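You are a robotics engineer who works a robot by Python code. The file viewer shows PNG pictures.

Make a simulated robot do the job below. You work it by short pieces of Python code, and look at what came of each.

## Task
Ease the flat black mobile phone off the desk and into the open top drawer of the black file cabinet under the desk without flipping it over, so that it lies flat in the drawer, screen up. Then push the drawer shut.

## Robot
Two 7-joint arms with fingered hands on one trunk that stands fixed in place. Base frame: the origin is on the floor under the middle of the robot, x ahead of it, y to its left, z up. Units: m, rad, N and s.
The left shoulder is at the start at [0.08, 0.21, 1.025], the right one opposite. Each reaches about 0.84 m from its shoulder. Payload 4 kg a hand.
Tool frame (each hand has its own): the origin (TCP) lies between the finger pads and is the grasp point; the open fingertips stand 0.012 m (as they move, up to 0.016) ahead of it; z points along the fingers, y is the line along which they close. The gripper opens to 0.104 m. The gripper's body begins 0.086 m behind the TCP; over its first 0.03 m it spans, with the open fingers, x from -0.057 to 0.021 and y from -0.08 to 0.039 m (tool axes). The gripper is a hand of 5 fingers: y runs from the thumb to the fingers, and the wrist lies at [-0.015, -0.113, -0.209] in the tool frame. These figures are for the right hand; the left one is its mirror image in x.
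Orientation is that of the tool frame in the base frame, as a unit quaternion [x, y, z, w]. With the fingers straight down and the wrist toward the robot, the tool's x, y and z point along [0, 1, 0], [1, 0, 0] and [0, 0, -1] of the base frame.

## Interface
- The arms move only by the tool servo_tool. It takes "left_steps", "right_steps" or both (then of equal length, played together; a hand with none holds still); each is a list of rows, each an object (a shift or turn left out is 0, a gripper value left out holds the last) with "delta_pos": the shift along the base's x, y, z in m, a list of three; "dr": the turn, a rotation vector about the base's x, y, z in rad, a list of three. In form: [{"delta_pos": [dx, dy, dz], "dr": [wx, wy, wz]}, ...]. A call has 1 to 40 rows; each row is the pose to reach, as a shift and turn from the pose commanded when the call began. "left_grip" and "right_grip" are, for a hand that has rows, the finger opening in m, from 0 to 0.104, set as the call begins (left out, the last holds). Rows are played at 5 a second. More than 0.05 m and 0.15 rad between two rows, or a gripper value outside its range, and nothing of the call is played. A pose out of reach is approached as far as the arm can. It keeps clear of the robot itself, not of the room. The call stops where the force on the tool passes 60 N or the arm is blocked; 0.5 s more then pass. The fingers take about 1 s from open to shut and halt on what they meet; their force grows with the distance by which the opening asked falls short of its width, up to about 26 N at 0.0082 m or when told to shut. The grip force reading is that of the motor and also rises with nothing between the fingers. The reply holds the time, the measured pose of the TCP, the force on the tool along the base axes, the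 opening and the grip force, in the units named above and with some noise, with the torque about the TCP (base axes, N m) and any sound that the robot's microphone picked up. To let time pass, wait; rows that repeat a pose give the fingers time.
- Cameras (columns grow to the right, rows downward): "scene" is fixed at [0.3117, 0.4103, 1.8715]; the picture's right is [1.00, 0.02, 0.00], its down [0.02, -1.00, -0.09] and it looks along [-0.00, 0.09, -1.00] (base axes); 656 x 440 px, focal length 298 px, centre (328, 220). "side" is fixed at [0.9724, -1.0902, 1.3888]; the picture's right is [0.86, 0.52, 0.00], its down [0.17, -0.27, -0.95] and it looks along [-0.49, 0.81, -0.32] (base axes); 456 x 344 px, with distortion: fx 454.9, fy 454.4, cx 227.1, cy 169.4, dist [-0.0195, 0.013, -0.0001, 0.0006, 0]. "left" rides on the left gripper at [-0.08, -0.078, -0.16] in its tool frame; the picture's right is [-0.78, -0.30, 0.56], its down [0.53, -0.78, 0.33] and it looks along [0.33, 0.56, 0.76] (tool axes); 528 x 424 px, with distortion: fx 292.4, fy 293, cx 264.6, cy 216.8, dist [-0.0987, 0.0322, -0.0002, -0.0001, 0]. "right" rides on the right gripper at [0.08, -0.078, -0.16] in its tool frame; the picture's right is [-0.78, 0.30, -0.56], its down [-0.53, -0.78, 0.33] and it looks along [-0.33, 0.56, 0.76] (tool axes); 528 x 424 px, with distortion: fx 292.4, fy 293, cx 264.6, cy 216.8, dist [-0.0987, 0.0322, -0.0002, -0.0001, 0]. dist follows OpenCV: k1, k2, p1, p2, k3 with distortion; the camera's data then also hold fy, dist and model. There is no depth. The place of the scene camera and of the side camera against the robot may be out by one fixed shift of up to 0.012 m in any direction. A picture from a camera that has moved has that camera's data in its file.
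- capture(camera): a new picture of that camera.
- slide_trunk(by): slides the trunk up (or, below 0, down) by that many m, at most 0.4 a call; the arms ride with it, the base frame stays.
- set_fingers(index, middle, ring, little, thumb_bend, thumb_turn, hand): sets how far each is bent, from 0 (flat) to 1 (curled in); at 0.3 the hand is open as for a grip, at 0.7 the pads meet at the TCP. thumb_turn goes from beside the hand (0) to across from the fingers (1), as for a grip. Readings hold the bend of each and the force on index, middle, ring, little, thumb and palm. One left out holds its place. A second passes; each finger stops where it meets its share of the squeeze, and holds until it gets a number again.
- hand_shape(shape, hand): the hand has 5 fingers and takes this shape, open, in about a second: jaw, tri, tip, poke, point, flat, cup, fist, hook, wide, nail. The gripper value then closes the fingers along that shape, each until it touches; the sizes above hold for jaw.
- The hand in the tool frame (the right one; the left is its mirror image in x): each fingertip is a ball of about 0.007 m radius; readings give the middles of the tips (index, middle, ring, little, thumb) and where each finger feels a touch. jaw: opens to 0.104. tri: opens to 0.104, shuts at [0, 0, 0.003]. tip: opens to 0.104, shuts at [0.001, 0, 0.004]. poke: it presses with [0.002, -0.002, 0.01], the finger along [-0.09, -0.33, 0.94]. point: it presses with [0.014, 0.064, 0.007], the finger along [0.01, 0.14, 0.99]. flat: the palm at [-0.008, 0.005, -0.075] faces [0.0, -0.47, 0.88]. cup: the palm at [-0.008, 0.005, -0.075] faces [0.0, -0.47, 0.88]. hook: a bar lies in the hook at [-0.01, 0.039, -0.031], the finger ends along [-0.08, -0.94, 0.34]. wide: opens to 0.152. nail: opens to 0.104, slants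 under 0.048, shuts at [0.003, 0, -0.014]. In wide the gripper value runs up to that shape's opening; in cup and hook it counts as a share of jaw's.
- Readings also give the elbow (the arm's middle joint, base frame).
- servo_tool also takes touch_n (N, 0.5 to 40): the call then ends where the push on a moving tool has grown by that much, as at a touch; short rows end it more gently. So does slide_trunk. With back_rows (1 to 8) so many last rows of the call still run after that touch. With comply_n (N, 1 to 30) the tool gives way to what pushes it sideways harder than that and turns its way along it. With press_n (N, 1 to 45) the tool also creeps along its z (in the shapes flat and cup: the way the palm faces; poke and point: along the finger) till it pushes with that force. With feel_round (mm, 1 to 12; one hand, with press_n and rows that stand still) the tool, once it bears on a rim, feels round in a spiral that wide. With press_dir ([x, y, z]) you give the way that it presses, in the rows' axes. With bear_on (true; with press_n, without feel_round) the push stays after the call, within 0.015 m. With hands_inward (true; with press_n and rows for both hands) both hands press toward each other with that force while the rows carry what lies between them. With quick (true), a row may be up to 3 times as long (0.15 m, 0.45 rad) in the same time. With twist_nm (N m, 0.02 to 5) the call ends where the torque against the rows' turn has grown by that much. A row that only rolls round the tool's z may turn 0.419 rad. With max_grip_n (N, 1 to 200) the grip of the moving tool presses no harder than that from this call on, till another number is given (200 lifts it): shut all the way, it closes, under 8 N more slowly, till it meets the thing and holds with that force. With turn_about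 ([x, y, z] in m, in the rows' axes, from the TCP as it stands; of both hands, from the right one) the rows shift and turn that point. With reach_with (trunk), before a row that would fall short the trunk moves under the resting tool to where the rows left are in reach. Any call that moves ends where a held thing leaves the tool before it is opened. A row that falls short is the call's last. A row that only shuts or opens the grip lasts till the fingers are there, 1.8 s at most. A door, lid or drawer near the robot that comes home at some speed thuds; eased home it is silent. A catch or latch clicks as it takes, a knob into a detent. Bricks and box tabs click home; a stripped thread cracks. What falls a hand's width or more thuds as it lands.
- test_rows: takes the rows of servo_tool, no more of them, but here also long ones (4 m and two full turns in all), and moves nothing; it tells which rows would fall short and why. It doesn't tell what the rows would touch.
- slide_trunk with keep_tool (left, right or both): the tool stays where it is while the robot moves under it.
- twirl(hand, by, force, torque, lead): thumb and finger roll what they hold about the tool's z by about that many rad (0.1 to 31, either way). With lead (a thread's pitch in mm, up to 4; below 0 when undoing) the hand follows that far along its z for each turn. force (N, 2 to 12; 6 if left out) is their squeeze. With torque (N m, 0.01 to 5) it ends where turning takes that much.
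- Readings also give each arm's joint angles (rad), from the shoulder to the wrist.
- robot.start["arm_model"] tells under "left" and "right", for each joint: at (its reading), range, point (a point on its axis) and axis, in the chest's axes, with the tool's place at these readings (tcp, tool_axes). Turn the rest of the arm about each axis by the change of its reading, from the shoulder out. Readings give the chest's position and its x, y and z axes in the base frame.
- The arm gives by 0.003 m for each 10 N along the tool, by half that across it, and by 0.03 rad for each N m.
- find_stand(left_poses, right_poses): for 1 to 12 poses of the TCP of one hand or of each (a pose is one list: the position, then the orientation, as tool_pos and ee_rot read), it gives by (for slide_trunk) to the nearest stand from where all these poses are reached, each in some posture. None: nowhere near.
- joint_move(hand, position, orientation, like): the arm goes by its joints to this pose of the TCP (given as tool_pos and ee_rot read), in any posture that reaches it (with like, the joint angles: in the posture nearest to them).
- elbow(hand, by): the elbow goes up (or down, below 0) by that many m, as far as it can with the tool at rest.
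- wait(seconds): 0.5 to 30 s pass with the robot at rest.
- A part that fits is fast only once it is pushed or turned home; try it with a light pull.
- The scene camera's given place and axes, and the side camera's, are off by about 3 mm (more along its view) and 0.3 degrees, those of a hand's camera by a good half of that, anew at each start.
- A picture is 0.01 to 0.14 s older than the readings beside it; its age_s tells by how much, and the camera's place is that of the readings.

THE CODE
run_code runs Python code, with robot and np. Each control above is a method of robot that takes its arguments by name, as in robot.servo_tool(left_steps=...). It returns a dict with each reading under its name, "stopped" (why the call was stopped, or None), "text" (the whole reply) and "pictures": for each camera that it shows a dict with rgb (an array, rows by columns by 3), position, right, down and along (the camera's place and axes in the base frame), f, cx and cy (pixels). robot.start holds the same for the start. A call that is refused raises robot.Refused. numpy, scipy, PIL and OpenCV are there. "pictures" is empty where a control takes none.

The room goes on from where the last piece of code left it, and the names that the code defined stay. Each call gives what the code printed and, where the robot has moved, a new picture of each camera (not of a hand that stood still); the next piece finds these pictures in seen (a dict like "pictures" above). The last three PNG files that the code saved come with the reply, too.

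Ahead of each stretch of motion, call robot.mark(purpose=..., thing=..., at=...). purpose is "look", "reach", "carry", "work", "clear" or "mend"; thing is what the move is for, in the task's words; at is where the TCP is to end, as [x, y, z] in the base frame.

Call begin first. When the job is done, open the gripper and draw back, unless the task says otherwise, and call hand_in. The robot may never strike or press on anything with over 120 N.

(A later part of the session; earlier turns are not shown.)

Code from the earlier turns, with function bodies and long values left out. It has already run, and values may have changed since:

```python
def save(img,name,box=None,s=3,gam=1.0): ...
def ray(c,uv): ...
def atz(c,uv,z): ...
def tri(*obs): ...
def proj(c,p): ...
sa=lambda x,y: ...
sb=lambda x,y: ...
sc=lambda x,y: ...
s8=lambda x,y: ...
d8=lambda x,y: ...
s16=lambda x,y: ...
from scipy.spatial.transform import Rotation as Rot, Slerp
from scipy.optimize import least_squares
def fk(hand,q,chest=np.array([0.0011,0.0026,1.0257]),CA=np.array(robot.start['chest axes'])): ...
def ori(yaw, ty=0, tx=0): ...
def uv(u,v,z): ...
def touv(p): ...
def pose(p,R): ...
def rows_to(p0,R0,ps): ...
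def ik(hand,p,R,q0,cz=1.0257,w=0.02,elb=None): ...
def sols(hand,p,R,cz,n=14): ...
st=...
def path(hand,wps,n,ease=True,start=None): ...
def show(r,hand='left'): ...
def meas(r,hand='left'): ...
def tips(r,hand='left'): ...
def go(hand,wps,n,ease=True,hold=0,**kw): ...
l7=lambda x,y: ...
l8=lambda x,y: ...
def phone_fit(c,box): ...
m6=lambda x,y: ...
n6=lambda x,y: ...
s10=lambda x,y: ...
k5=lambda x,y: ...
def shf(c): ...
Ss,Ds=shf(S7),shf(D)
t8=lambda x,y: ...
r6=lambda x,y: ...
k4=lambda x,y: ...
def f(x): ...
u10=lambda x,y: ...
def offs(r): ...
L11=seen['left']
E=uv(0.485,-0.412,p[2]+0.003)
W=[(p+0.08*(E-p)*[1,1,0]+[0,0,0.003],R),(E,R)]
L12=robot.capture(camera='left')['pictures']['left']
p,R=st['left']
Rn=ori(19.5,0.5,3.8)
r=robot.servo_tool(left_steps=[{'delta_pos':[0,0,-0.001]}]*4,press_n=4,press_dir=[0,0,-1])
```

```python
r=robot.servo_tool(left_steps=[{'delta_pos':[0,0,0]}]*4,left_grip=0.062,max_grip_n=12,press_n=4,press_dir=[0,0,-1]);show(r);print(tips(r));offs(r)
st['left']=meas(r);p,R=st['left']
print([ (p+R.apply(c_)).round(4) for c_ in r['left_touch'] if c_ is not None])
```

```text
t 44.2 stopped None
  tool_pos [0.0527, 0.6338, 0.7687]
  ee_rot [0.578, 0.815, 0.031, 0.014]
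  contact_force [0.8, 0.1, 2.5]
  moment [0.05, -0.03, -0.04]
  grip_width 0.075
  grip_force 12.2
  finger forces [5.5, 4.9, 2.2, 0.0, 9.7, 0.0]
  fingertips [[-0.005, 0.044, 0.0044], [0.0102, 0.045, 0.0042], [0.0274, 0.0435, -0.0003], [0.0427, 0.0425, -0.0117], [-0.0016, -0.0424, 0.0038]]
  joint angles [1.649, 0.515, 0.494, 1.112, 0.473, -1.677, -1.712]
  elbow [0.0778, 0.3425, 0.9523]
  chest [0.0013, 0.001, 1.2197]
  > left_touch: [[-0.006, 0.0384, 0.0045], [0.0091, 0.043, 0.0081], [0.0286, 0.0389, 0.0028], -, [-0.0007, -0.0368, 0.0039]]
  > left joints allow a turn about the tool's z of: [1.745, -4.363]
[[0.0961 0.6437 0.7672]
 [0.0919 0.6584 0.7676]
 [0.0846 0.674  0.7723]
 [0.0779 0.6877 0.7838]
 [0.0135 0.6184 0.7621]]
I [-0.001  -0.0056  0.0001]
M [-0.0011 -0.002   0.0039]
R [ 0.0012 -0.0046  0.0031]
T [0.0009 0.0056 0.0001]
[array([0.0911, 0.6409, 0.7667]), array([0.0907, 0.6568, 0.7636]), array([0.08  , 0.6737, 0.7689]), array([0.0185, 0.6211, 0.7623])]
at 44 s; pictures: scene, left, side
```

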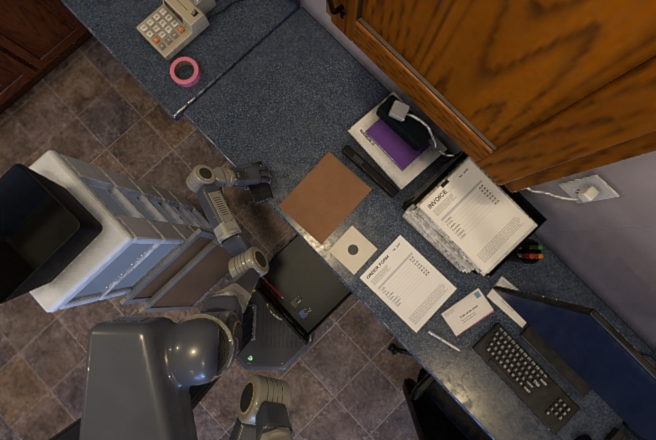

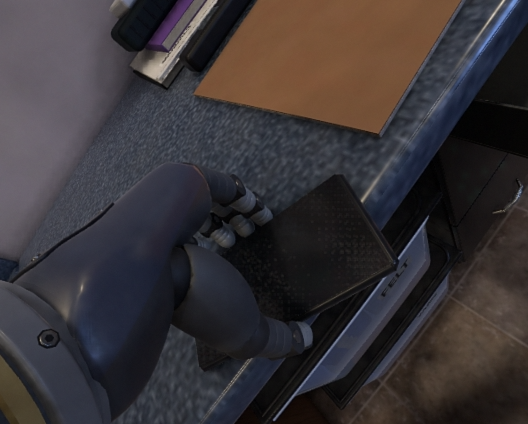

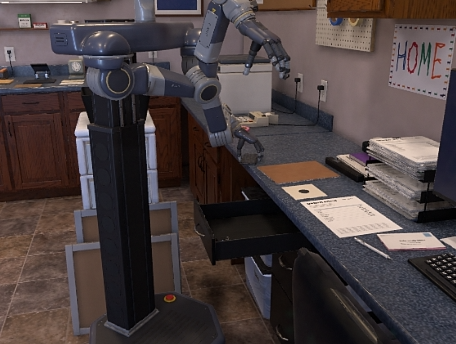

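```python
p,R=st['left'];L13=seen['left']
def yawed(d): return Rot.from_euler('z',d,degrees=True)*R
def test(W):
    t=robot.test_rows(left_steps=rows_to(*st['left'],W))['text'];return t.split('\n')[0]
for dy in (0,12,25):
    C=[(p+[0,0,0.015],R),(uv(0.51,-0.35,0.795),R),(uv(0.51,-0.20,0.795),yawed(dy*0.3)),(uv(0.45,-0.10,0.795),yawed(dy*0.7)),(uv(0.36,-0.05,0.785),yawed(dy)),(uv(0.355,-0.05,0.70),yawed(dy)),(uv(0.365,-0.05,0.60),yawed(dy))]
    print(dy,'carry',test(C))
    for v,yaw in ((-0.13,0),(-0.13,20),(-0.13,45),(0.08,20),(0.08,45),(-0.13,-30)):
        Rq=ori(yaw,0,0);Re=ori(45 if yaw>0 else 25,0,25)
        Q=[(uv(0.35,-0.05,0.72),yawed(dy)),(uv(0.24,(v-0.05)/2,0.72),Rq),(uv(0.115,v,0.715),Rq),(uv(0.115,v,0.66),Rq),(uv(0.30,v,0.65),ori(30,0,15)),(uv(0.46,v,0.62),Re)]
        print('    ',v,yaw,test(C+Q))
```

```text
0 carry every row is in reach
     -0.13 0 left hand would fall short: row 10 (row 10: the arm would meet the robot's body; short by 0.063 m and 0.0 rad; another posture of the arm reaches the last pose; with reach_with the robot looks for a place from which the rows are in reach)
     -0.13 20 left hand would fall short: row 10, 11 (row 10: the arm would meet the robot's body; short by 0.063 m and 0.0 rad; another posture of the arm reaches the last pose; with reach_with the robot looks for a place from which the rows are in reach)
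     -0.13 45 left hand would fall short: row 10, 11, 12 (row 10: the arm would meet the robot's body; short by 0.057 m and 0.0 rad; another posture of the arm reaches the last pose; with reach_with the robot looks for a place from which the rows are in reach)
     0.08 20 left hand would fall short: row 9, 10, 11, 12 (row 9: the arm would meet the robot's body; short by 0.026 m and 0.017 rad; another posture of the arm reaches the last pose; with reach_with the robot looks for a place from which the rows are in reach)
     0.08 45 left hand would fall short: row 9, 10, 11, 12, 13 (row 9: joint 2 at its end (1 is at the shoulder); short by 0.05 m and 0.175 rad; another posture of the arm reaches the last pose; with reach_with the robot looks for a place from which the rows are in reach)
     -0.13 -30 every row is in reach
12 carry every row is in reach
     -0.13 0 left hand would fall short: row 10 (row 10: the arm would meet the robot's body; short by 0.054 m and 0.0 rad; another posture of the arm reaches the last pose; with reach_with the robot looks for a place from which the rows are in reach)
     -0.13 20 left hand would fall short: row 10, 11 (row 10: the arm would meet the robot's body; short by 0.063 m and 0.0 rad; another posture of the arm reaches the last pose; with reach_with the robot looks for a place from which the rows are in reach)
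     -0.13 45 left hand would fall short: row 10, 11, 12 (row 10: the arm would meet the robot's body; short by 0.058 m and 0.0 rad; another posture of the arm reaches the last pose; with reach_with the robot looks for a place from which the rows are in reach)
     0.08 20 left hand would fall short: row 9, 10, 11, 12 (row 9: the arm would meet the robot's body; short by 0.031 m and 0.052 rad; another posture of the arm reaches the last pose; with reach_with the robot looks for a place from which the rows are in reach)
     0.08 45 left hand would fall short: row 9, 10, 11, 12, 13 (row 9: the arm would meet the robot's body; short by 0.057 m and 0.122 rad; another posture of the arm reaches the last pose; with reach_with the robot looks for a place from which the rows are in reach)
     -0.13 -30 every row is in reach
25 carry left hand would fall short: row 7 (row 7: the arm would meet the robot's body; short by 0.022 m and 0.0 rad; another posture of the arm reaches the last pose; with reach_with the robot looks for a place from which the rows are in reach)
     -0.13 0 left hand would fall short: row 7, 9, 10 (row 7: the arm would meet the robot's body; short by 0.022 m and 0.0 rad; another posture of the arm reaches the last pose; with reach_with the robot looks for a place from which the rows are in reach)
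     -0.13 20 left hand would fall short: row 7, 10, 11 (row 7: the arm would meet the robot's body; short by 0.022 m and 0.0 rad; another posture of the arm reaches the last pose; with reach_with the robot looks for a place from which the rows are in reach)
     -0.13 45 left hand would fall short: row 7, 10, 11, 12 (row 7: the arm would meet the robot's body; short by 0.022 m and 0.0 rad; another posture of the arm reaches the last pose; with reach_with the robot looks for a place from which the rows are in reach)
     0.08 20 left hand would fall short: row 7, 9, 10, 11, 12, 13 (row 7: the arm would meet the robot's body; short by 0.022 m and 0.0 rad; another posture of the arm reaches the last pose; with reach_with the robot looks for a place from which the rows are in reach)
     0.08 45 left hand would fall short: row 7, 9, 10, 11, 12, 13 (row 7: the arm would meet the robot's body; short by 0.022 m and 0.0 rad; another posture of the arm reaches the last pose; with reach_with the robot looks for a place from which the rows are in reach)
     -0.13 -30 left hand would fall short: row 7 (row 7: the arm would meet the robot's body; short by 0.022 m and 0.0 rad; another posture of the arm reaches the last pose; with reach_with the robot looks for a place from which the rows are in reach)
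at 44 s; pictures: scene, side
```

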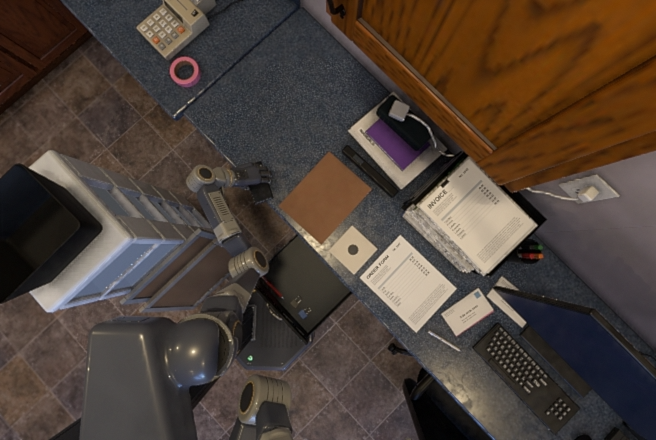

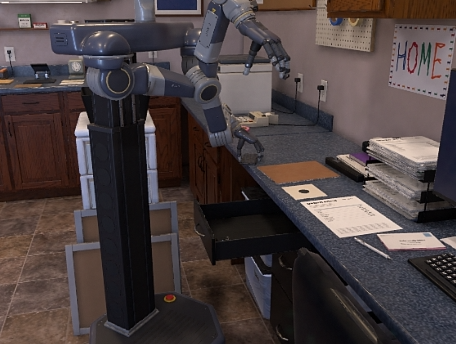

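```python
Rh=R
robot.mark(purpose='carry',thing='mobile phone',at=[float(x) for x in uv(0.368,-0.06,0.605)])
r=go('left',[(p+[0.0005,0.0005,0.008],Rh),(p+[0.008,0.004,0.020],Rh)],5,hold=0);offs(r)
L14=robot.capture(camera='left')['pictures']['left']
def good(r):
    t=r.get('left_touch') or [None]*5
    if r['stopped'] or t[0] is None or t[4] is None: return False
    o=[np.array(t[i])-r['left_fingertips'][i] for i in (0,4)]
    return r['left_grip_width']>0.072 and o[0][2]<0.0012 and o[1][2]<0.0012
print('good',good(r))
if good(r):
    r=go('left',[(uv(0.513,-0.35,0.797),Rh),(uv(0.513,-0.22,0.797),Rh),(uv(0.505,-0.15,0.797),Rh)],13);offs(r);print('good',good(r))
L15=robot.capture(camera='left')['pictures']['left']
save(np.concatenate([x['rgb'][160:390,185:420] for x in (L13,L14,L15)],1),'a.png',None,3,0.45)
```

```text
t 45.7 stopped None
  tool_pos [0.0606, 0.6363, 0.7864]
  ee_rot [0.577, 0.816, 0.029, 0.014]
  contact_force [-1.2, -0.4, -2.0]
  moment [-0.03, -0.02, 0.0]
  grip_width 0.0752
  grip_force 12.5
  finger forces [5.5, 2.6, 0.9, 0.0, 9.0, 0.0]
  fingertips [[-0.005, 0.044, 0.0044], [0.0102, 0.045, 0.0042], [0.0276, 0.0417, -0.0004], [0.0427, 0.0425, -0.0117], [-0.0016, -0.0424, 0.0038]]
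  joint angles [1.625, 0.524, 0.489, 1.159, 0.473, -1.709, -1.662]
  elbow [0.0837, 0.3482, 0.9509]
  chest [0.0007, 0.0032, 1.221]
  > left_touch: [[-0.0065, 0.0389, 0.0041], [0.0111, 0.0393, 0.004], [0.0272, 0.0385, 0.0048], -, [-0.001, -0.0373, 0.0043]]
  > left joints allow a turn about the tool's z of: [1.745, -4.538]
I [-0.0015 -0.0051 -0.0003]
M [ 0.0009 -0.0057 -0.0002]
R [-0.0004 -0.0032  0.0052]
T [0.0006 0.0051 0.0005]
good True
t 48.8 stopped None
  tool_pos [0.2511, 0.4623, 0.7937]
  ee_rot [0.577, 0.816, 0.029, 0.014]
  contact_force [-0.4, 0.7, -2.6]
  moment [-0.03, 0.01, 0.0]
  grip_width 0.0732
  grip_force 12.0
  finger forces [5.9, 3.0, 0.4, 0.0, 9.3, 0.0]
  fingertips [[-0.005, 0.044, 0.0044], [0.0102, 0.045, 0.0042], [0.0278, 0.0389, 0.0], [0.0427, 0.0425, -0.0117], [0.0001, -0.0427, 0.0038]]
  joint angles [1.059, -0.168, 0.265, 1.897, 0.628, -1.323, -1.002]
  elbow [0.0498, 0.1461, 0.9289]
  chest [0.002, 0.0017, 1.2203]
  > left_touch: [[-0.0056, 0.0404, 0.0038], [0.011, 0.0394, 0.0035], [0.0279, 0.0391, 0.0075], -, [0.0002, -0.0357, 0.0045]]
  > left joints allow a turn about the tool's z of: [1.047, -2.269]
I [-0.0006 -0.0036 -0.0006]
M [ 0.0008 -0.0056 -0.0007]
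R [0.0001 0.0002 0.0075]
T [0.0001 0.007  0.0007]
good True
at 49 s; pictures: scene, left, side
```

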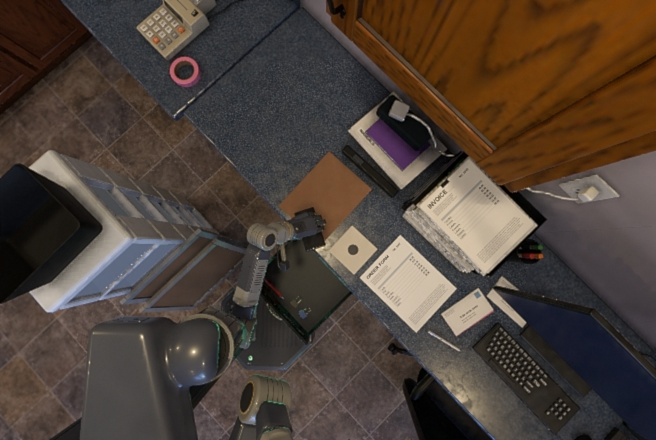

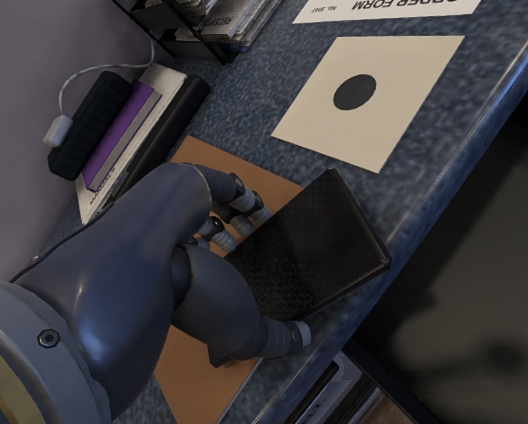

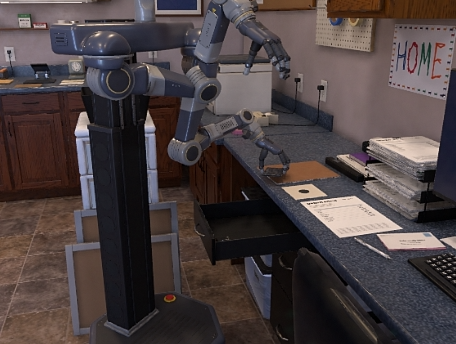

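View /workdir/runs/start0/a.png

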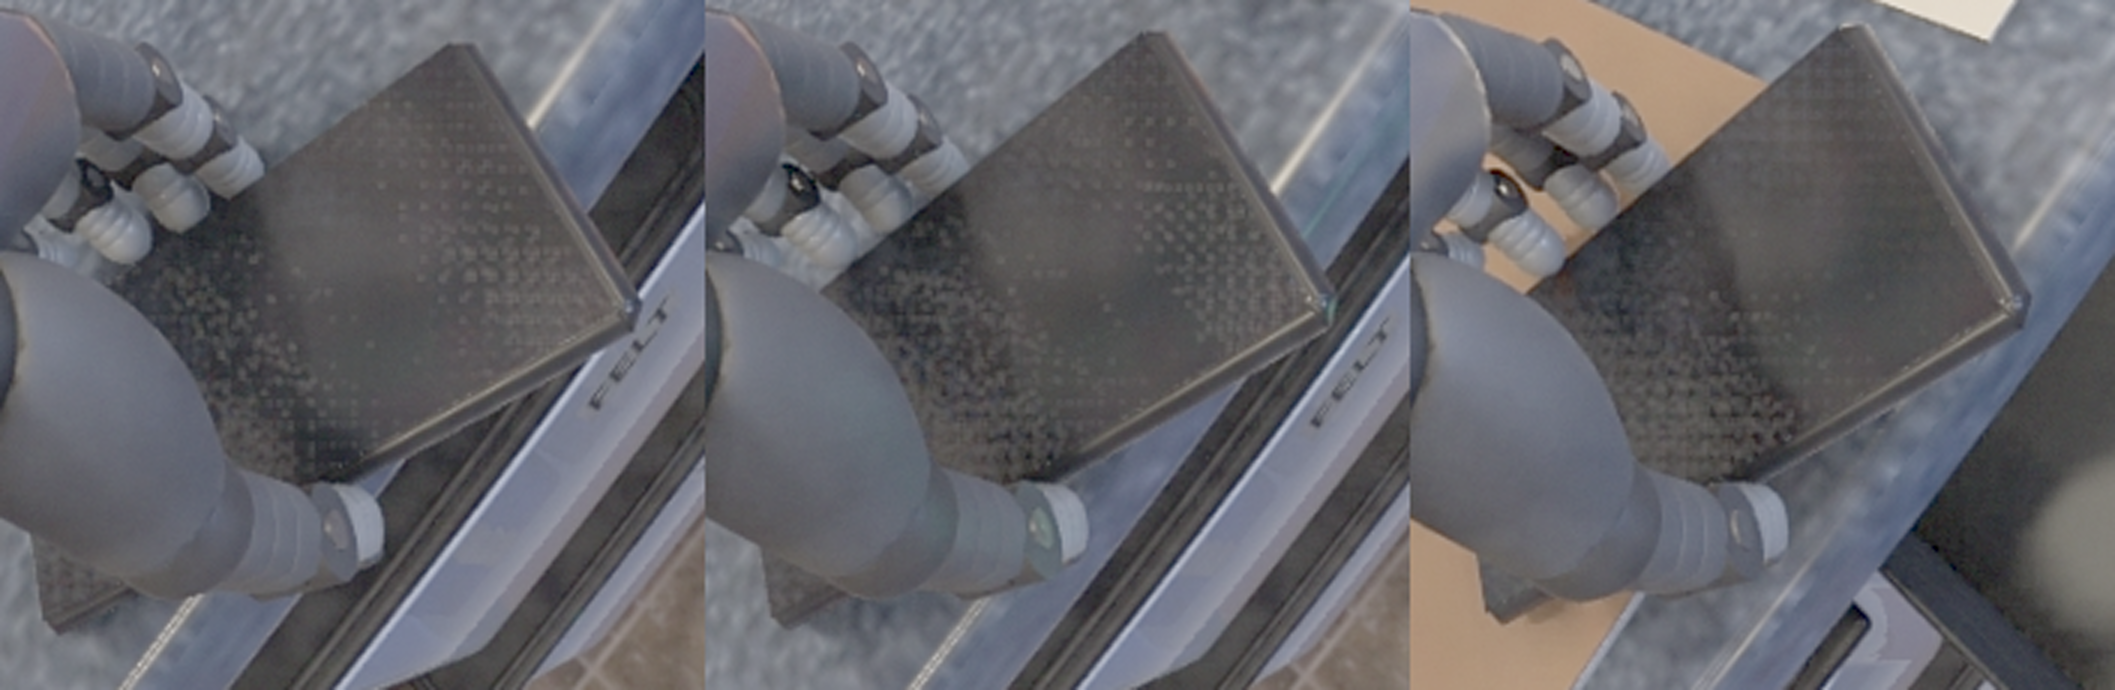

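```python
st['left']=meas(r)
k3=lambda x,y:(185+(x+.5)/3-.5,160+(y+.5)/3-.5)
camT={'position':np.array([-0.08,-0.078,-0.16]),'f':292.4,'fy':293.0,'cx':264.6,'cy':216.8,'dist':L13['dist']}
pp,RR=meas(r)
camT['position']=RR.inv().apply(L15['position']-pp)
for k in ('right','down','along'): camT[k]=RR.inv().apply(L15[k])
print(camT)
c13=np.array([atz(L13,k3(*q),0.7675) for q in [(447,45),(622,305),(45,617)]])
p13=np.array([0.0527,0.6338,0.7687]);c13t=Rh.inv().apply(c13-p13);print(c13t)
ce=(c13t[0]+c13t[2])/2
for obs in ([(435,35),(608,305),(70,612)],[(430,30),(598,303),(77,606)]):
    ob=np.array([k3(*q) for q in obs])
    def f(x):
        Q=Rot.from_rotvec(x[3:]).apply(c13t-ce)+ce+x[:3]
        return np.concatenate([(np.array([proj(camT,q) for q in Q])-ob).ravel(),x[:2]*1000])
    s=least_squares(f,np.zeros(6));print(s.x[:3],np.degrees(s.x[3:]),s.fun.round(2))
    for pt in ([-0.006,0.036,ce[2]-0.0025],[0.011,0.036,ce[2]-0.0025],[0,-0.036,ce[2]+0.0025]):
        print('   ',np.array(pt),Rot.from_rotvec(s.x[3:]).apply(pt-ce)+ce+s.x[:3])
save(L15['rgb'],'a.png',(185,160,420,390),5,0.45)
save(seen['side']['rgb'],'b.png',(240,140,320,200),14,0.6)
```

```text
{'position': array([-0.0807, -0.0766, -0.1602]), 'f': 292.4, 'fy': 293.0, 'cx': 264.6, 'cy': 216.8, 'dist': array([-0.0987,  0.0322, -0.0002, -0.0001,  0.    ]), 'right': array([-0.7759, -0.2973,  0.5563]), 'down': array([ 0.5354, -0.7768,  0.3318]), 'along': array([0.3336, 0.5552, 0.7619])}
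[[-0.0676  0.036   0.0027]
 [-0.0709 -0.0332 -0.0019]
 [ 0.0733 -0.0358 -0.0002]]
[ 0.0007  0.001  -0.0012] [ 0.6485 -6.8604  1.0036] [ 0.62 -0.63 -0.12  0.22  0.09  0.68  0.72  0.98]
    [-0.006   0.036  -0.0013] [-0.0056  0.0369 -0.0032]
    [ 0.011   0.036  -0.0013] [ 0.0113  0.0371 -0.0011]
    [ 0.     -0.036   0.0037] [ 0.0011 -0.0351  0.0018]
[ 0.0007  0.0015 -0.0012] [ 1.3923 -9.4065  1.537 ] [ 0.72 -0.79 -0.17  0.35  0.12  0.96  0.7   1.46]
    [-0.006   0.036  -0.0013] [-0.0058  0.0373 -0.0031]
    [ 0.011   0.036  -0.0013] [ 0.011   0.0377 -0.0003]
    [ 0.     -0.036   0.0037] [ 0.0014 -0.0347  0.0012]
at 49 s; pictures: a.png, b.png
```

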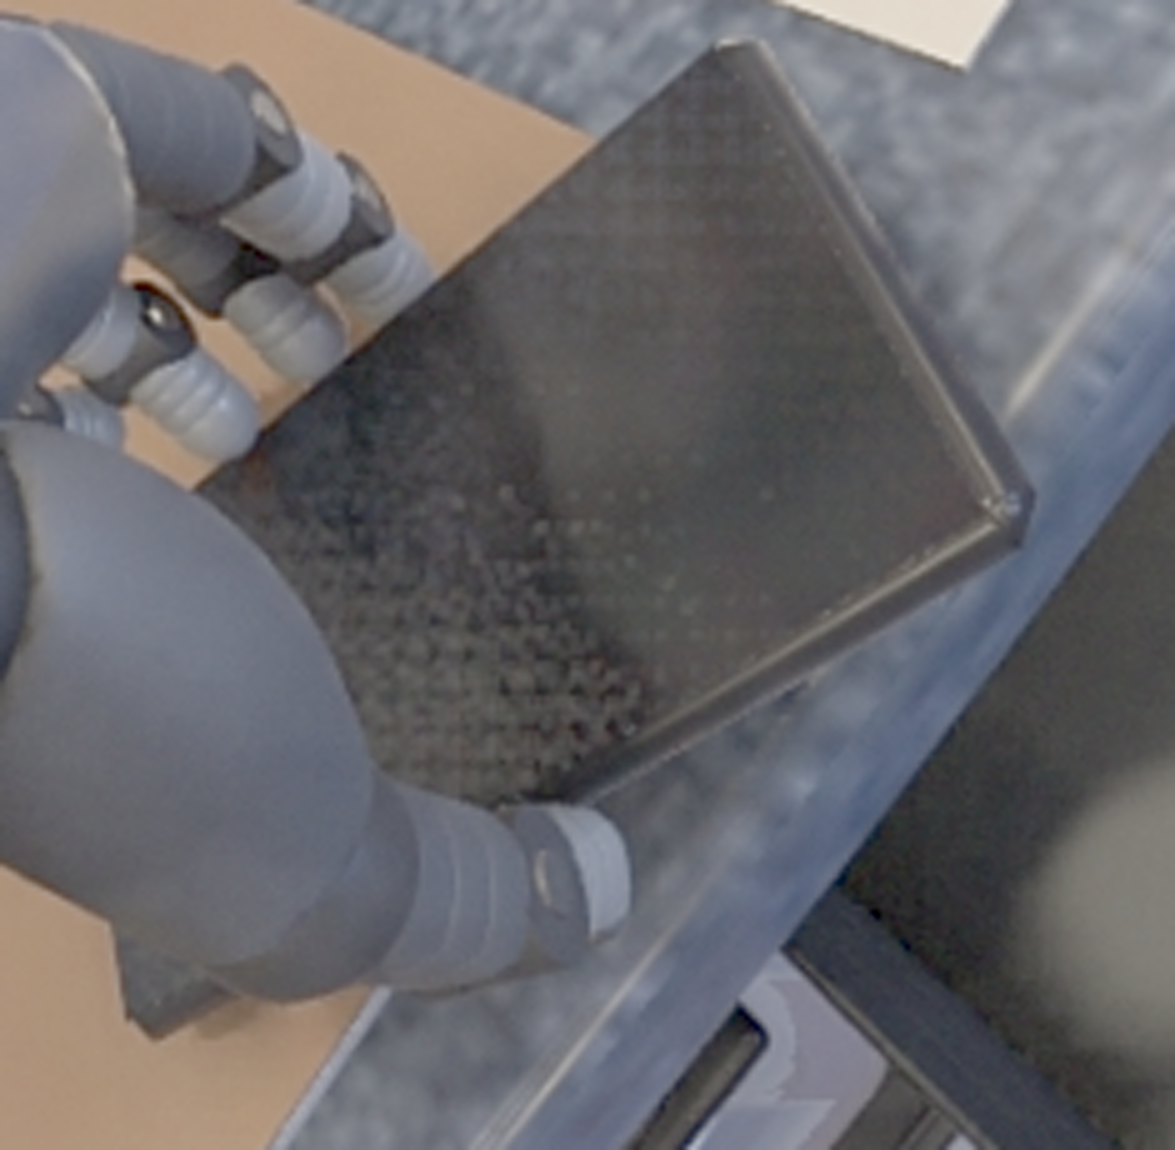

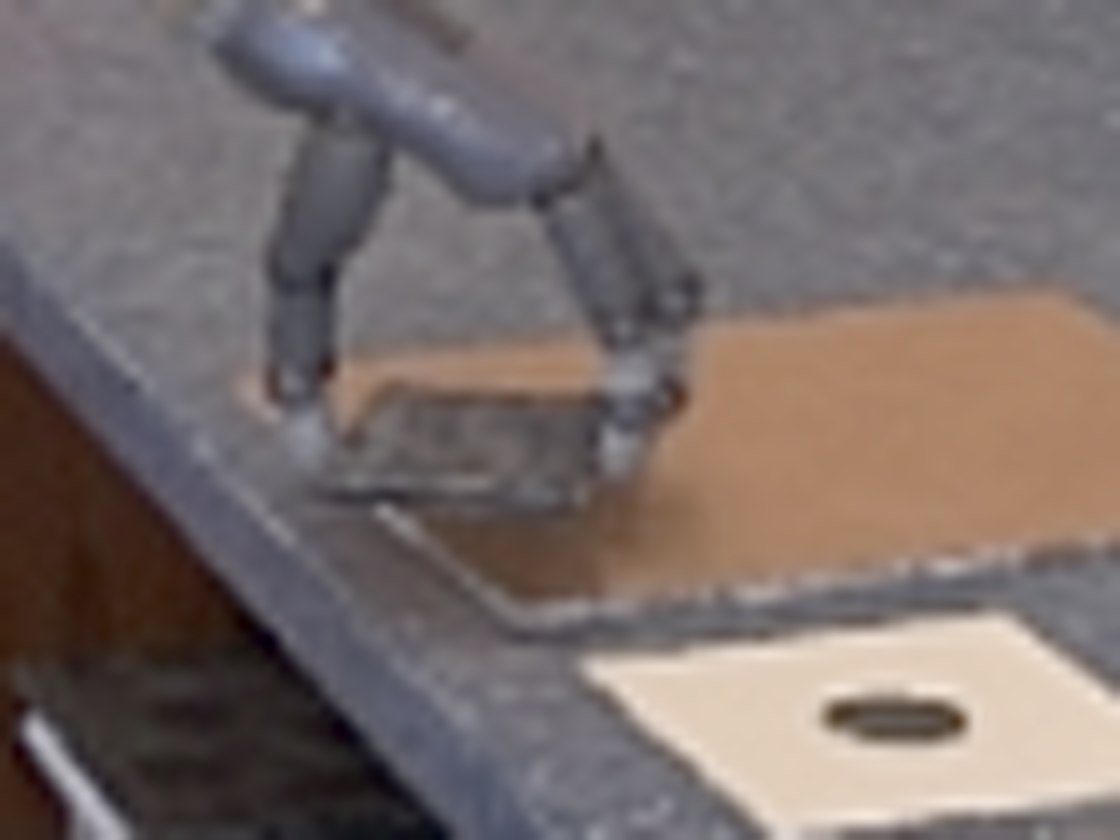

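```python
Rl=ori(19.5,7,2.0)
def mix(a,b,t): return Slerp([0,1],Rot.concatenate([a,b]))(t)
W=[(uv(0.43,-0.09,0.797),mix(Rh,Rl,0.4)),(uv(0.368,-0.062,0.783),mix(Rh,Rl,0.8)),(uv(0.357,-0.058,0.74),Rl),(uv(0.360,-0.058,0.68),Rl),(uv(0.367,-0.06,0.638),Rl)]
t=robot.test_rows(left_steps=path('left',W+[(uv(0.367,-0.06,0.60),Rl)],16))['text'];print(t)
if t.startswith('every'):
    robot.mark(purpose='carry',thing='mobile phone',at=[float(x) for x in uv(0.367,-0.06,0.61)])
    r=go('left',W,13);offs(r);print('good',good(r),touv(r['left_tool_pos']))
    st['left']=meas(r)
```

```text
every row is in reach
left fingertips at the last pose, as now bent (base frame): [[0.26, 0.311, 0.598], [0.255, 0.328, 0.6], [0.244, 0.341, 0.606], [0.242, 0.355, 0.619], [0.177, 0.289, 0.596]]
t 51.8 stopped None
  tool_pos [0.217, 0.3018, 0.6367]
  ee_rot [0.577, 0.814, 0.049, -0.039]
  contact_force [-0.2, 0.2, -1.8]
  moment [-0.05, 0.01, 0.04]
  grip_width 0.0743
  grip_force 12.0
  finger forces [5.9, 2.7, 0.3, 0.1, 8.9, 0.1]
  fingertips [[-0.005, 0.044, 0.0044], [0.0102, 0.045, 0.0042], [0.0278, 0.0389, 0.0], [0.0427, 0.0425, -0.0117], [0.0001, -0.0427, 0.0038]]
  joint angles [1.178, -0.693, -0.024, 1.639, 0.85, -0.538, -1.525]
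  elbow [-0.0002, 0.0218, 1.0013]
  chest [0.0007, 0.0013, 1.2203]
  > left_touch: [[-0.0059, 0.0388, 0.0039], [0.0119, 0.0386, 0.0056], [0.0314, 0.0389, 0.0078], -, [0.0003, -0.0361, 0.0038]]
  > left joints allow a turn about the tool's z of: [0.0, -0.873]
I [-0.0009 -0.0052 -0.0005]
M [ 0.0017 -0.0064  0.0014]
R [0.0036 0.     0.0078]
T [0.0002 0.0066 0.    ]
good True [ 0.3668 -0.06    0.6367]
at 52 s; pictures: scene, left, side
```

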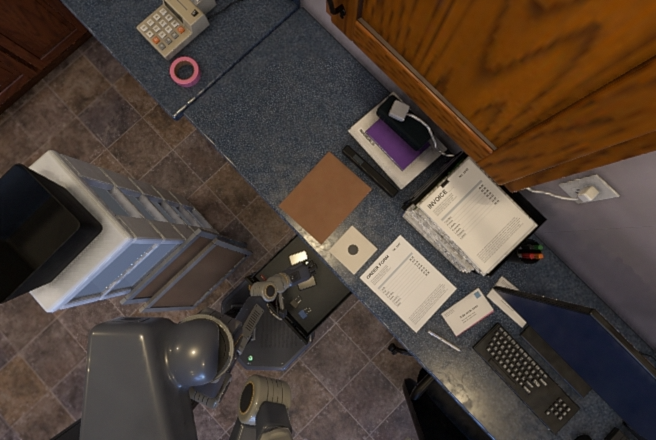

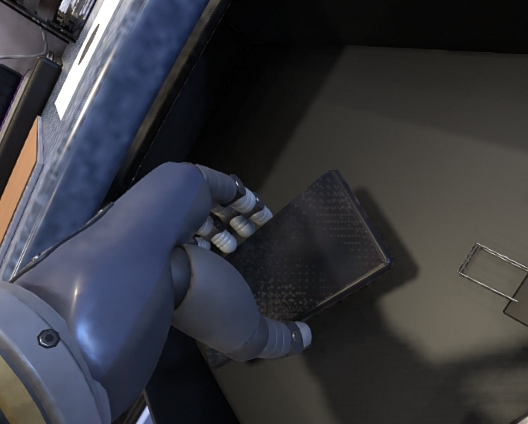

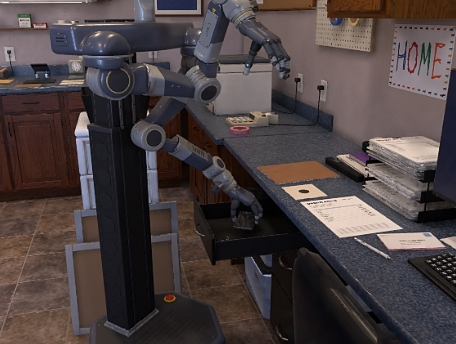

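```python
L16=seen['left']
p,R=st['left']
r=go('left',[(p+[0,0,-0.045],R)],9,ease=False,touch_n=2.5);offs(r);print(tips(r))
st['left']=meas(r)
```

```text
t 53.9 stopped stopped in row 8 (left hand): the force on the tool changed by as much as was asked; the commanded pose now lies on the row's line, as far along as the tool got
  tool_pos [0.2141, 0.3024, 0.6074]
  ee_rot [0.578, 0.814, 0.049, -0.04]
  contact_force [-0.3, -0.9, -1.3]
  moment [-0.01, 0.02, -0.01]
  grip_width 0.0717
  grip_force 11.9
  finger forces [6.3, 3.0, 0.6, 0.0, 10.8, 0.1]
  fingertips [[-0.006, 0.0424, 0.0035], [0.0104, 0.0443, 0.0043], [0.0285, 0.0369, -0.0003], [0.0431, 0.0407, -0.0124], [-0.0011, -0.0438, 0.0029]]
  joint angles [1.141, -0.639, -0.016, 1.513, 0.949, -0.478, -1.613]
  elbow [-0.001, 0.0336, 0.9895]
  chest [0.0007, 0.0013, 1.2201]
  > left_touch: [[-0.0055, 0.0389, 0.0052], [0.0106, 0.0391, 0.0038], [0.0301, 0.0379, 0.007], -, [-0.001, -0.0381, 0.0038]]
  > left joints allow a turn about the tool's z of: [0.0, -2.967]
  > stopped in row 8 (left hand): the force on the tool changed by as much as was asked; the commanded pose now lies on the row's line, as far along as the tool got
I [ 0.0005 -0.0035  0.0017]
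M [ 0.0002 -0.0052 -0.0005]
R [0.0016 0.001  0.0073]
T [0.0001 0.0057 0.0009]
[[0.2561 0.3111 0.6046]
 [0.2525 0.3272 0.6059]
 [0.2396 0.3411 0.6124]
 [0.2385 0.3545 0.6263]
 [0.1731 0.2874 0.6029]]
at 54 s; pictures: scene, left, side
```

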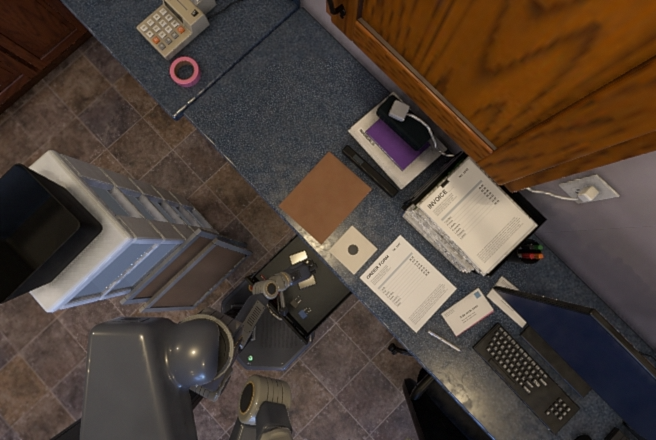

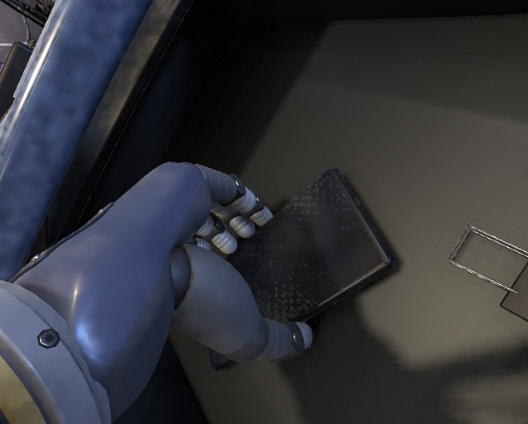

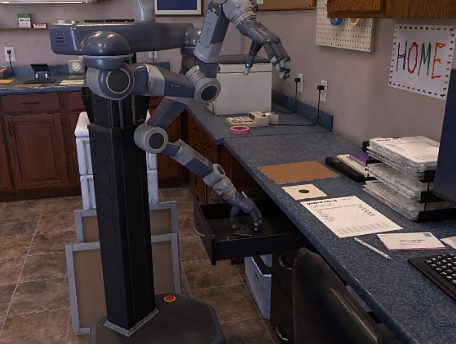

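```python
L17=seen['left']
def atv(c,q,v):
    o,d=ray(c,q);n=np.array([1,-1,0])/2**.5;return touv(o+d*(v-o@n)/(d@n))
def atu(c,q,u):
    o,d=ray(c,q);n=np.array([1,1,0])/2**.5;return touv(o+d*(u-o@n)/(d@n))
print('lower fronts left edge',atv(Ds,d8(740,620),-0.198),atv(Ds,d8(735,860),-0.198))
print('open front bottom',atv(Ds,d8(262,680),0.150),atv(Ds,d8(275,680),0.150),atv(Ds,d8(278,470),0.150))
print('desk underside',atu(Ds,d8(900,350),0.458),atu(Ds,d8(1100,580),0.458))
save(L12['rgb'],'a.png',(380,60,528,280),5,0.45)
save(L17['rgb'],'b.png',None,2,0.45)
p,R=st['left']
for v in (-0.115,):
  for yaw,tx in ((-30,0),(-20,0),(-10,0),(-20,10),(-10,10),(0,0)):
    Rq=ori(yaw,0,tx)
    Q=[(p+[0,0,0.03],R),(uv(0.33,-0.07,0.715),ori((yaw+20)/2,0,tx/2)),(uv(0.23,-0.11,0.725),Rq),(uv(0.11,v-0.01,0.715),Rq),(uv(0.10,v-0.01,0.63),Rq),(uv(0.22,v,0.615),ori(15,0,15)),(uv(0.33,v,0.60),ori(40,0,27)),(uv(0.475,v,0.59),ori(40,0,27))]
    print(v,yaw,tx,test(Q))
```

```text
lower fronts left edge [ 0.5337 -0.198   0.374 ] [ 0.536  -0.198   0.2208]
open front bottom [0.1931 0.15   0.5843] [0.1987 0.15   0.5835] [0.2009 0.15   0.6819]
desk underside [0.458  0.1861 0.7236] [0.458  0.3836 0.7221]
-0.115 -30 0 every row is in reach
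-0.115 -20 0 every row is in reach
-0.115 -10 0 left hand would fall short: row 4 (row 4: the arm would meet the robot's body; short by 0.01 m and 0.0 rad; another posture of the arm reaches the last pose; with reach_with the robot looks for a place from which the rows are in reach)
-0.115 -20 10 every row is in reach
-0.115 -10 10 left hand would fall short: row 4 (row 4: the arm would meet the robot's body; short by 0.04 m and 0.0 rad; another posture of the arm reaches the last pose; with reach_with the robot looks for a place from which the rows are in reach)
-0.115 0 0 left hand would fall short: row 4 (row 4: the arm would meet the robot's body; short by 0.018 m and 0.0 rad; another posture of the arm reaches the last pose; with reach_with the robot looks for a place from which the rows are in reach)
at 54 s; pictures: scene, side, a.png, b.png
```

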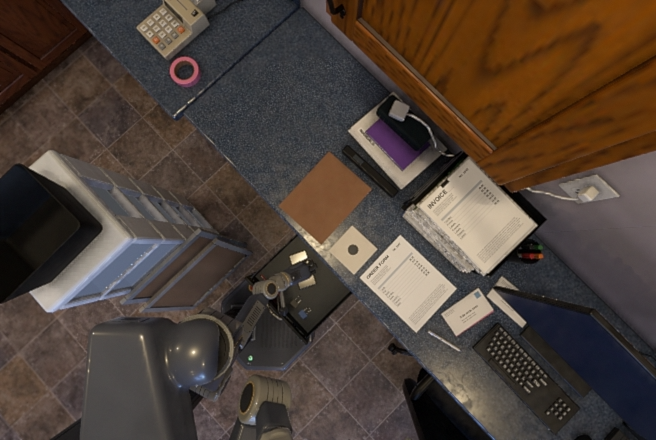

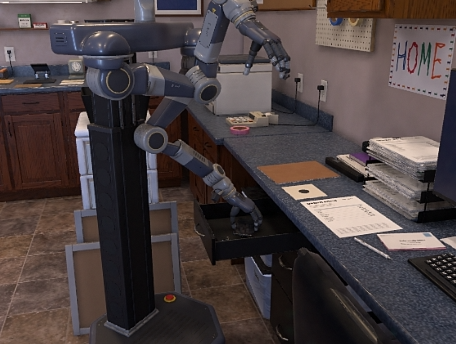

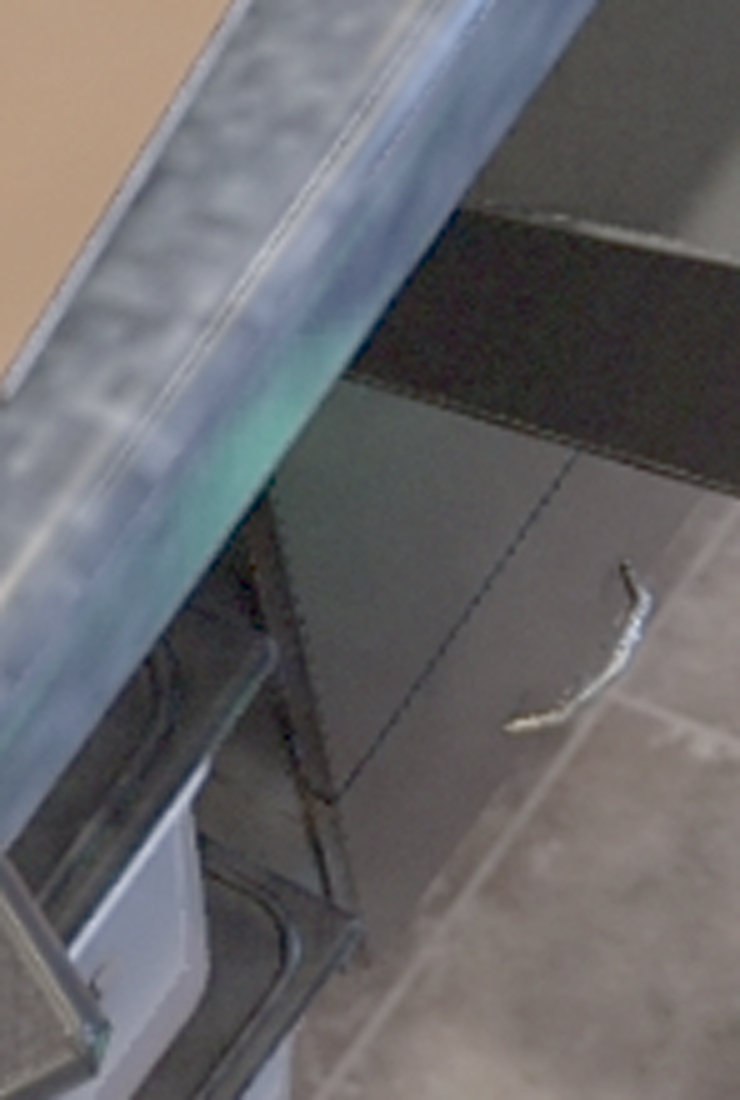

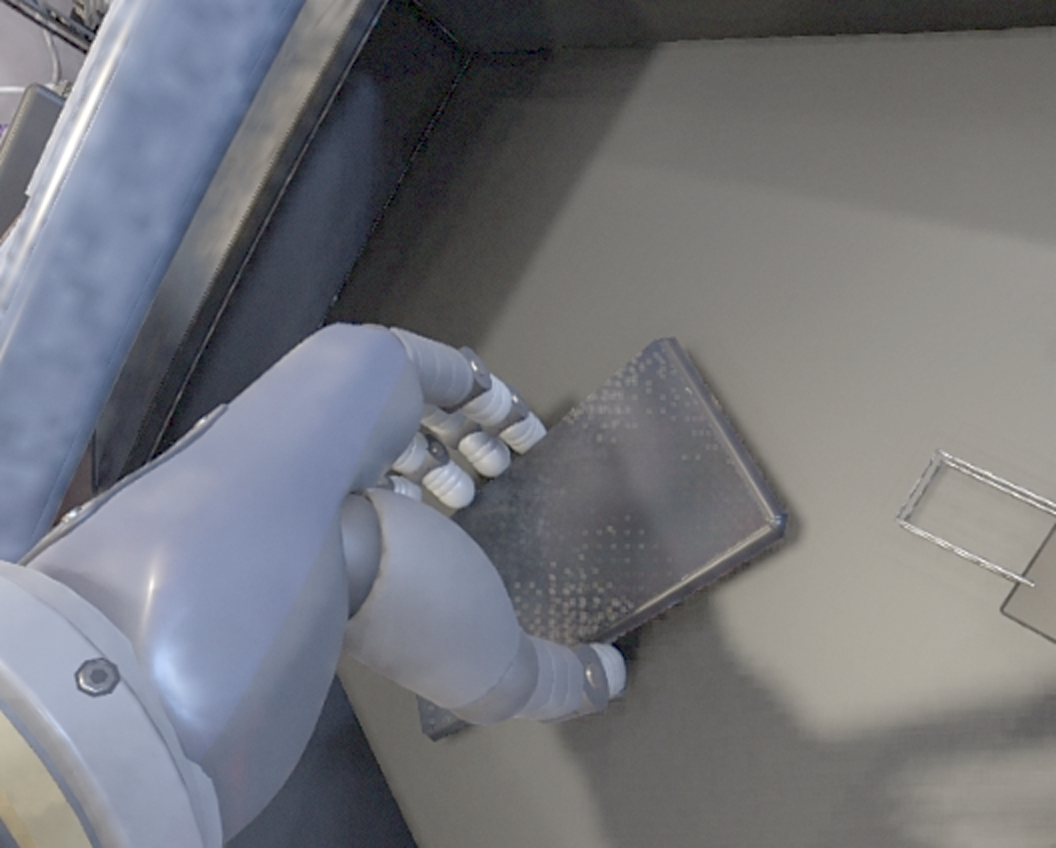

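```python
p,R=st['left']
Rq=ori(-20,0,8)
Q=[(p+[0,0,0.03],R),(uv(0.335,-0.07,0.705),ori(5,3,5)),(uv(0.24,-0.11,0.728),ori(-17,0,7)),(uv(0.125,-0.135,0.722),Rq),(uv(0.098,-0.138,0.68),Rq),(uv(0.103,-0.135,0.63),Rq)]
t=robot.test_rows(left_steps=path('left',Q,22))['text'];print(t)
robot.mark(purpose='clear',thing='mobile phone',at=[float(x) for x in p+[0,0,0.03]])
r=robot.servo_tool(left_steps=[{'delta_pos':[0,0,-0.0015]}]*3,left_grip=0.088);show(r)
st['left']=meas(r)
```

```text
every row is in reach
left fingertips at the last pose, as now bent (base frame): [[0.018, 0.148, 0.632], [0.025, 0.163, 0.633], [0.024, 0.182, 0.636], [0.031, 0.195, 0.648], [-0.06, 0.182, 0.621]]
t 55.7 stopped None
  tool_pos [0.2157, 0.3024, 0.6068]
  ee_rot [0.578, 0.814, 0.049, -0.04]
  contact_force [0.0, -0.5, 1.1]
  moment [-0.03, 0.09, 0.01]
  grip_width 0.0883
  grip_force 0.2
  finger forces [0.1, 0.1, 0.1, 0.1, 1.8, 0.1]
  fingertips [[-0.006, 0.0503, 0.0039], [0.0124, 0.0507, 0.004], [0.0284, 0.051, -0.0006], [0.043, 0.0519, -0.0158], [-0.0002, -0.0533, 0.0028]]
  joint angles [1.14, -0.632, -0.014, 1.504, 0.953, -0.475, -1.614]
  elbow [-0.0, 0.0344, 0.9881]
  chest [0.0005, 0.0009, 1.2202]
  > left_touch: [-, -, -, -, [-0.0029, -0.0586, 0.0099]]
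  > left joints allow a turn about the tool's z of: [0.0, -2.967]
at 56 s; pictures: scene, left, side
```

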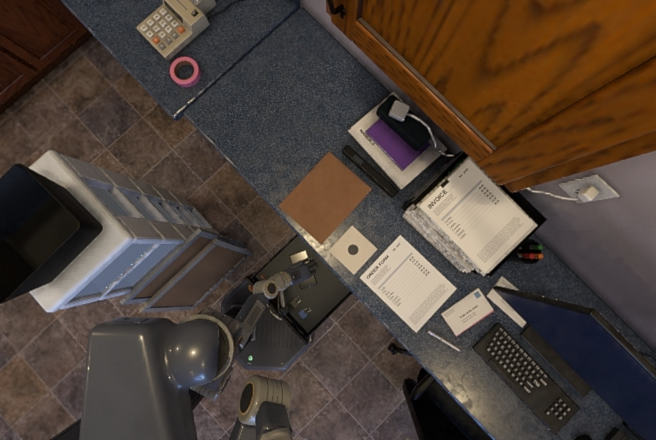

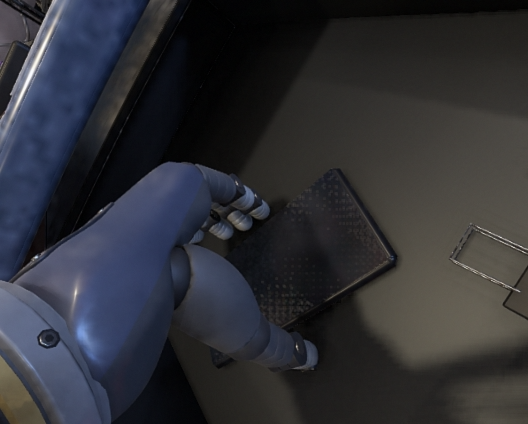

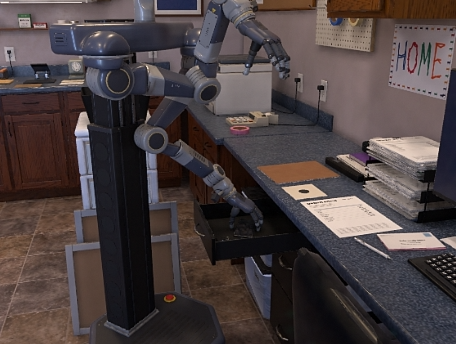

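```python
p,R=st['left']
Q[0]=(p+[0,0,0.03],R)
rows=path('left',Q,19)
print(robot.test_rows(left_steps=rows)['text'].split('\n')[0])
robot.mark(purpose='reach',thing='top drawer',at=[float(x) for x in Q[-1][0]])
r=go('left',Q,19);print([touv(t) for t in tips(r)])
st['left']=meas(r)
```

```text
every row is in reach
t 59.9 stopped None
  tool_pos [-0.023, 0.169, 0.6305]
  ee_rot [0.816, 0.573, 0.039, 0.058]
  contact_force [-0.4, 0.8, 0.0]
  moment [0.0, 0.02, -0.02]
  grip_width 0.0878
  grip_force 0.1
  finger forces [0.0, 0.0, 0.0, 0.0, 0.0, 0.0]
  fingertips [[-0.0066, 0.0512, 0.0036], [0.0124, 0.0507, 0.004], [0.0284, 0.051, -0.0006], [0.043, 0.0519, -0.0158], [-0.0002, -0.0523, 0.0028]]
  joint angles [1.145, -0.588, 0.948, 1.251, 0.885, -1.696, -2.786]
  elbow [0.0219, 0.0402, 0.9783]
  chest [0.0011, 0.0011, 1.2205]
  > left joints allow a turn about the tool's z of: [0.0, -0.349]
[array([ 0.119 , -0.0866,  0.6341]), array([ 0.136 , -0.0951,  0.6336]), array([ 0.1504, -0.1022,  0.6381]), array([ 0.1631, -0.1095,  0.6533]), array([ 0.0812, -0.1822,  0.6204])]
at 60 s; pictures: scene, left, side
```

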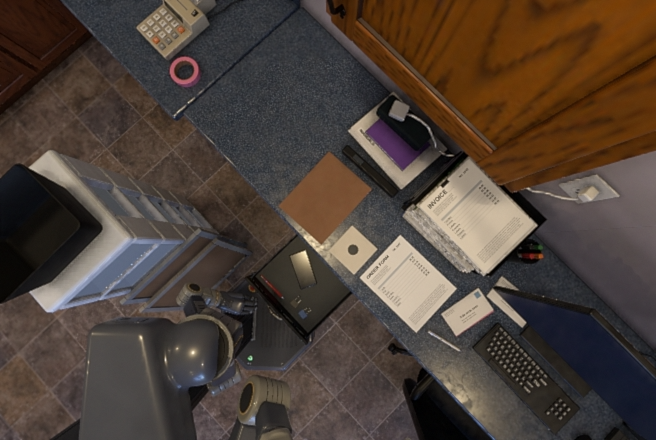

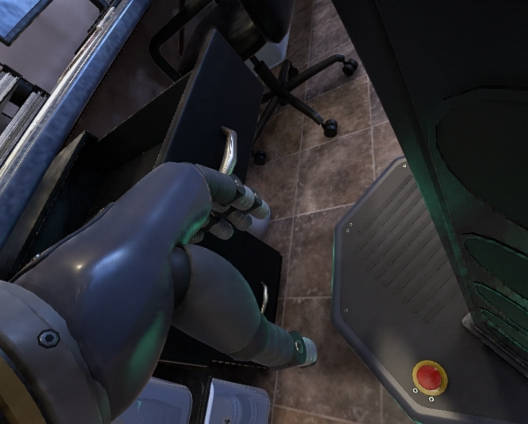

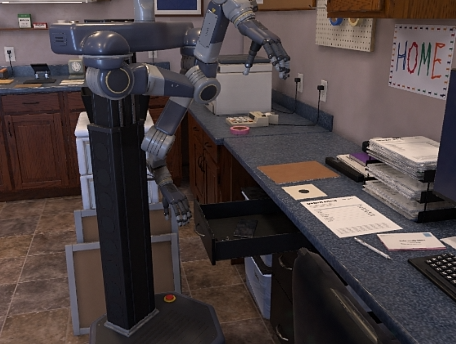

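```python
S18=seen['scene'];L18=seen['left']
save(S18['rgb'],'a.png',(230,220,370,360),7,0.55)
save(seen['side']['rgb'],'b.png',(170,180,320,290),7,0.45)
T=np.array(r['left_fingertips'])[:4]
U=np.array([1,1,0])/2**.5
def lead(Rx):
    w=Rx.apply(T);k=np.argmax(w@U);return k,w[k]
def at_front(uf,v,z,Rx):
    k,w=lead(Rx);wm=touv(Rx.apply(T[1]))
    return (uv(uf-0.008-w@U,v-wm[1],z-wm[2]),Rx)
Re=ori(42,0,27)
PW=[at_front(0.195,-0.100,0.630,ori(-14,0,9)),at_front(0.26,-0.112,0.625,ori(8,0,13)),at_front(0.34,-0.118,0.62,ori(30,0,21)),at_front(0.41,-0.12,0.615,Re),at_front(0.512,-0.12,0.615,Re)]
for w,Rx in PW: print(touv(w),lead(Rx)[0],[touv(w+Rx.apply(t_)).round(3).tolist() for t_ in T],'wrist',(w+Rx.apply([0.015,-0.113,-0.209])).round(2))
rows=path('left',PW,22)
print(robot.test_rows(left_steps=rows+rows_to(*st['left'],[at_front(0.56,-0.12,0.615,Re)]))['text'])
p,R=st['left']
print([round(float(max((p+w['delta_pos']+(Rot.from_rotvec(w['dr'])*R).apply(T))@U)+0.008),3) for w in rows])
print([round(float(np.linalg.norm((Rot.from_rotvec(b['dr'])*Rot.from_rotvec(a['dr']).inv()).as_rotvec())),3) for a,b in zip(rows,rows[1:])])
```

```text
[ 0.125  -0.1371  0.626 ] 3 [[0.146, -0.09, 0.63], [0.162, -0.1, 0.63], [0.175, -0.109, 0.635], [0.187, -0.117, 0.65]] wrist [-0.14  0.23  0.81]
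[ 0.1886 -0.1324  0.6175] 3 [[0.225, -0.097, 0.626], [0.236, -0.112, 0.625], [0.245, -0.125, 0.63], [0.252, -0.138, 0.645]] wrist [-0.12  0.22  0.8 ]
[ 0.2789 -0.1186  0.6056] 2 [[0.325, -0.1, 0.621], [0.329, -0.118, 0.62], [0.332, -0.134, 0.624], [0.331, -0.149, 0.639]] wrist [-0.05  0.2   0.76]
[ 0.3544 -0.1101  0.5955] 1 [[0.401, -0.101, 0.616], [0.402, -0.12, 0.615], [0.401, -0.136, 0.619], [0.396, -0.151, 0.633]] wrist [0.02 0.21 0.73]
[ 0.4564 -0.1101  0.5955] 1 [[0.503, -0.101, 0.616], [0.504, -0.12, 0.615], [0.503, -0.136, 0.619], [0.498, -0.151, 0.633]] wrist [0.09 0.28 0.73]
every row is in reach
left fingertips at the last pose, as now bent (base frame): [[0.319, 0.461, 0.614], [0.308, 0.473, 0.614], [0.295, 0.485, 0.618], [0.28, 0.492, 0.632], [0.246, 0.404, 0.568]]
[0.178, 0.188, 0.199, 0.211, 0.223, 0.235, 0.248, 0.264, 0.282, 0.301, 0.321, 0.341, 0.362, 0.384, 0.406, 0.427, 0.447, 0.465, 0.481, 0.494, 0.505, 0.512]
[0.042, 0.053, 0.063, 0.073, 0.08, 0.086, 0.091, 0.098, 0.102, 0.1, 0.09, 0.095, 0.088, 0.045, 0.001, 0.0, 0.0, 0.0, 0.0, 0.0, 0.0]
at 60 s; pictures: scene, side, a.png, b.png
```

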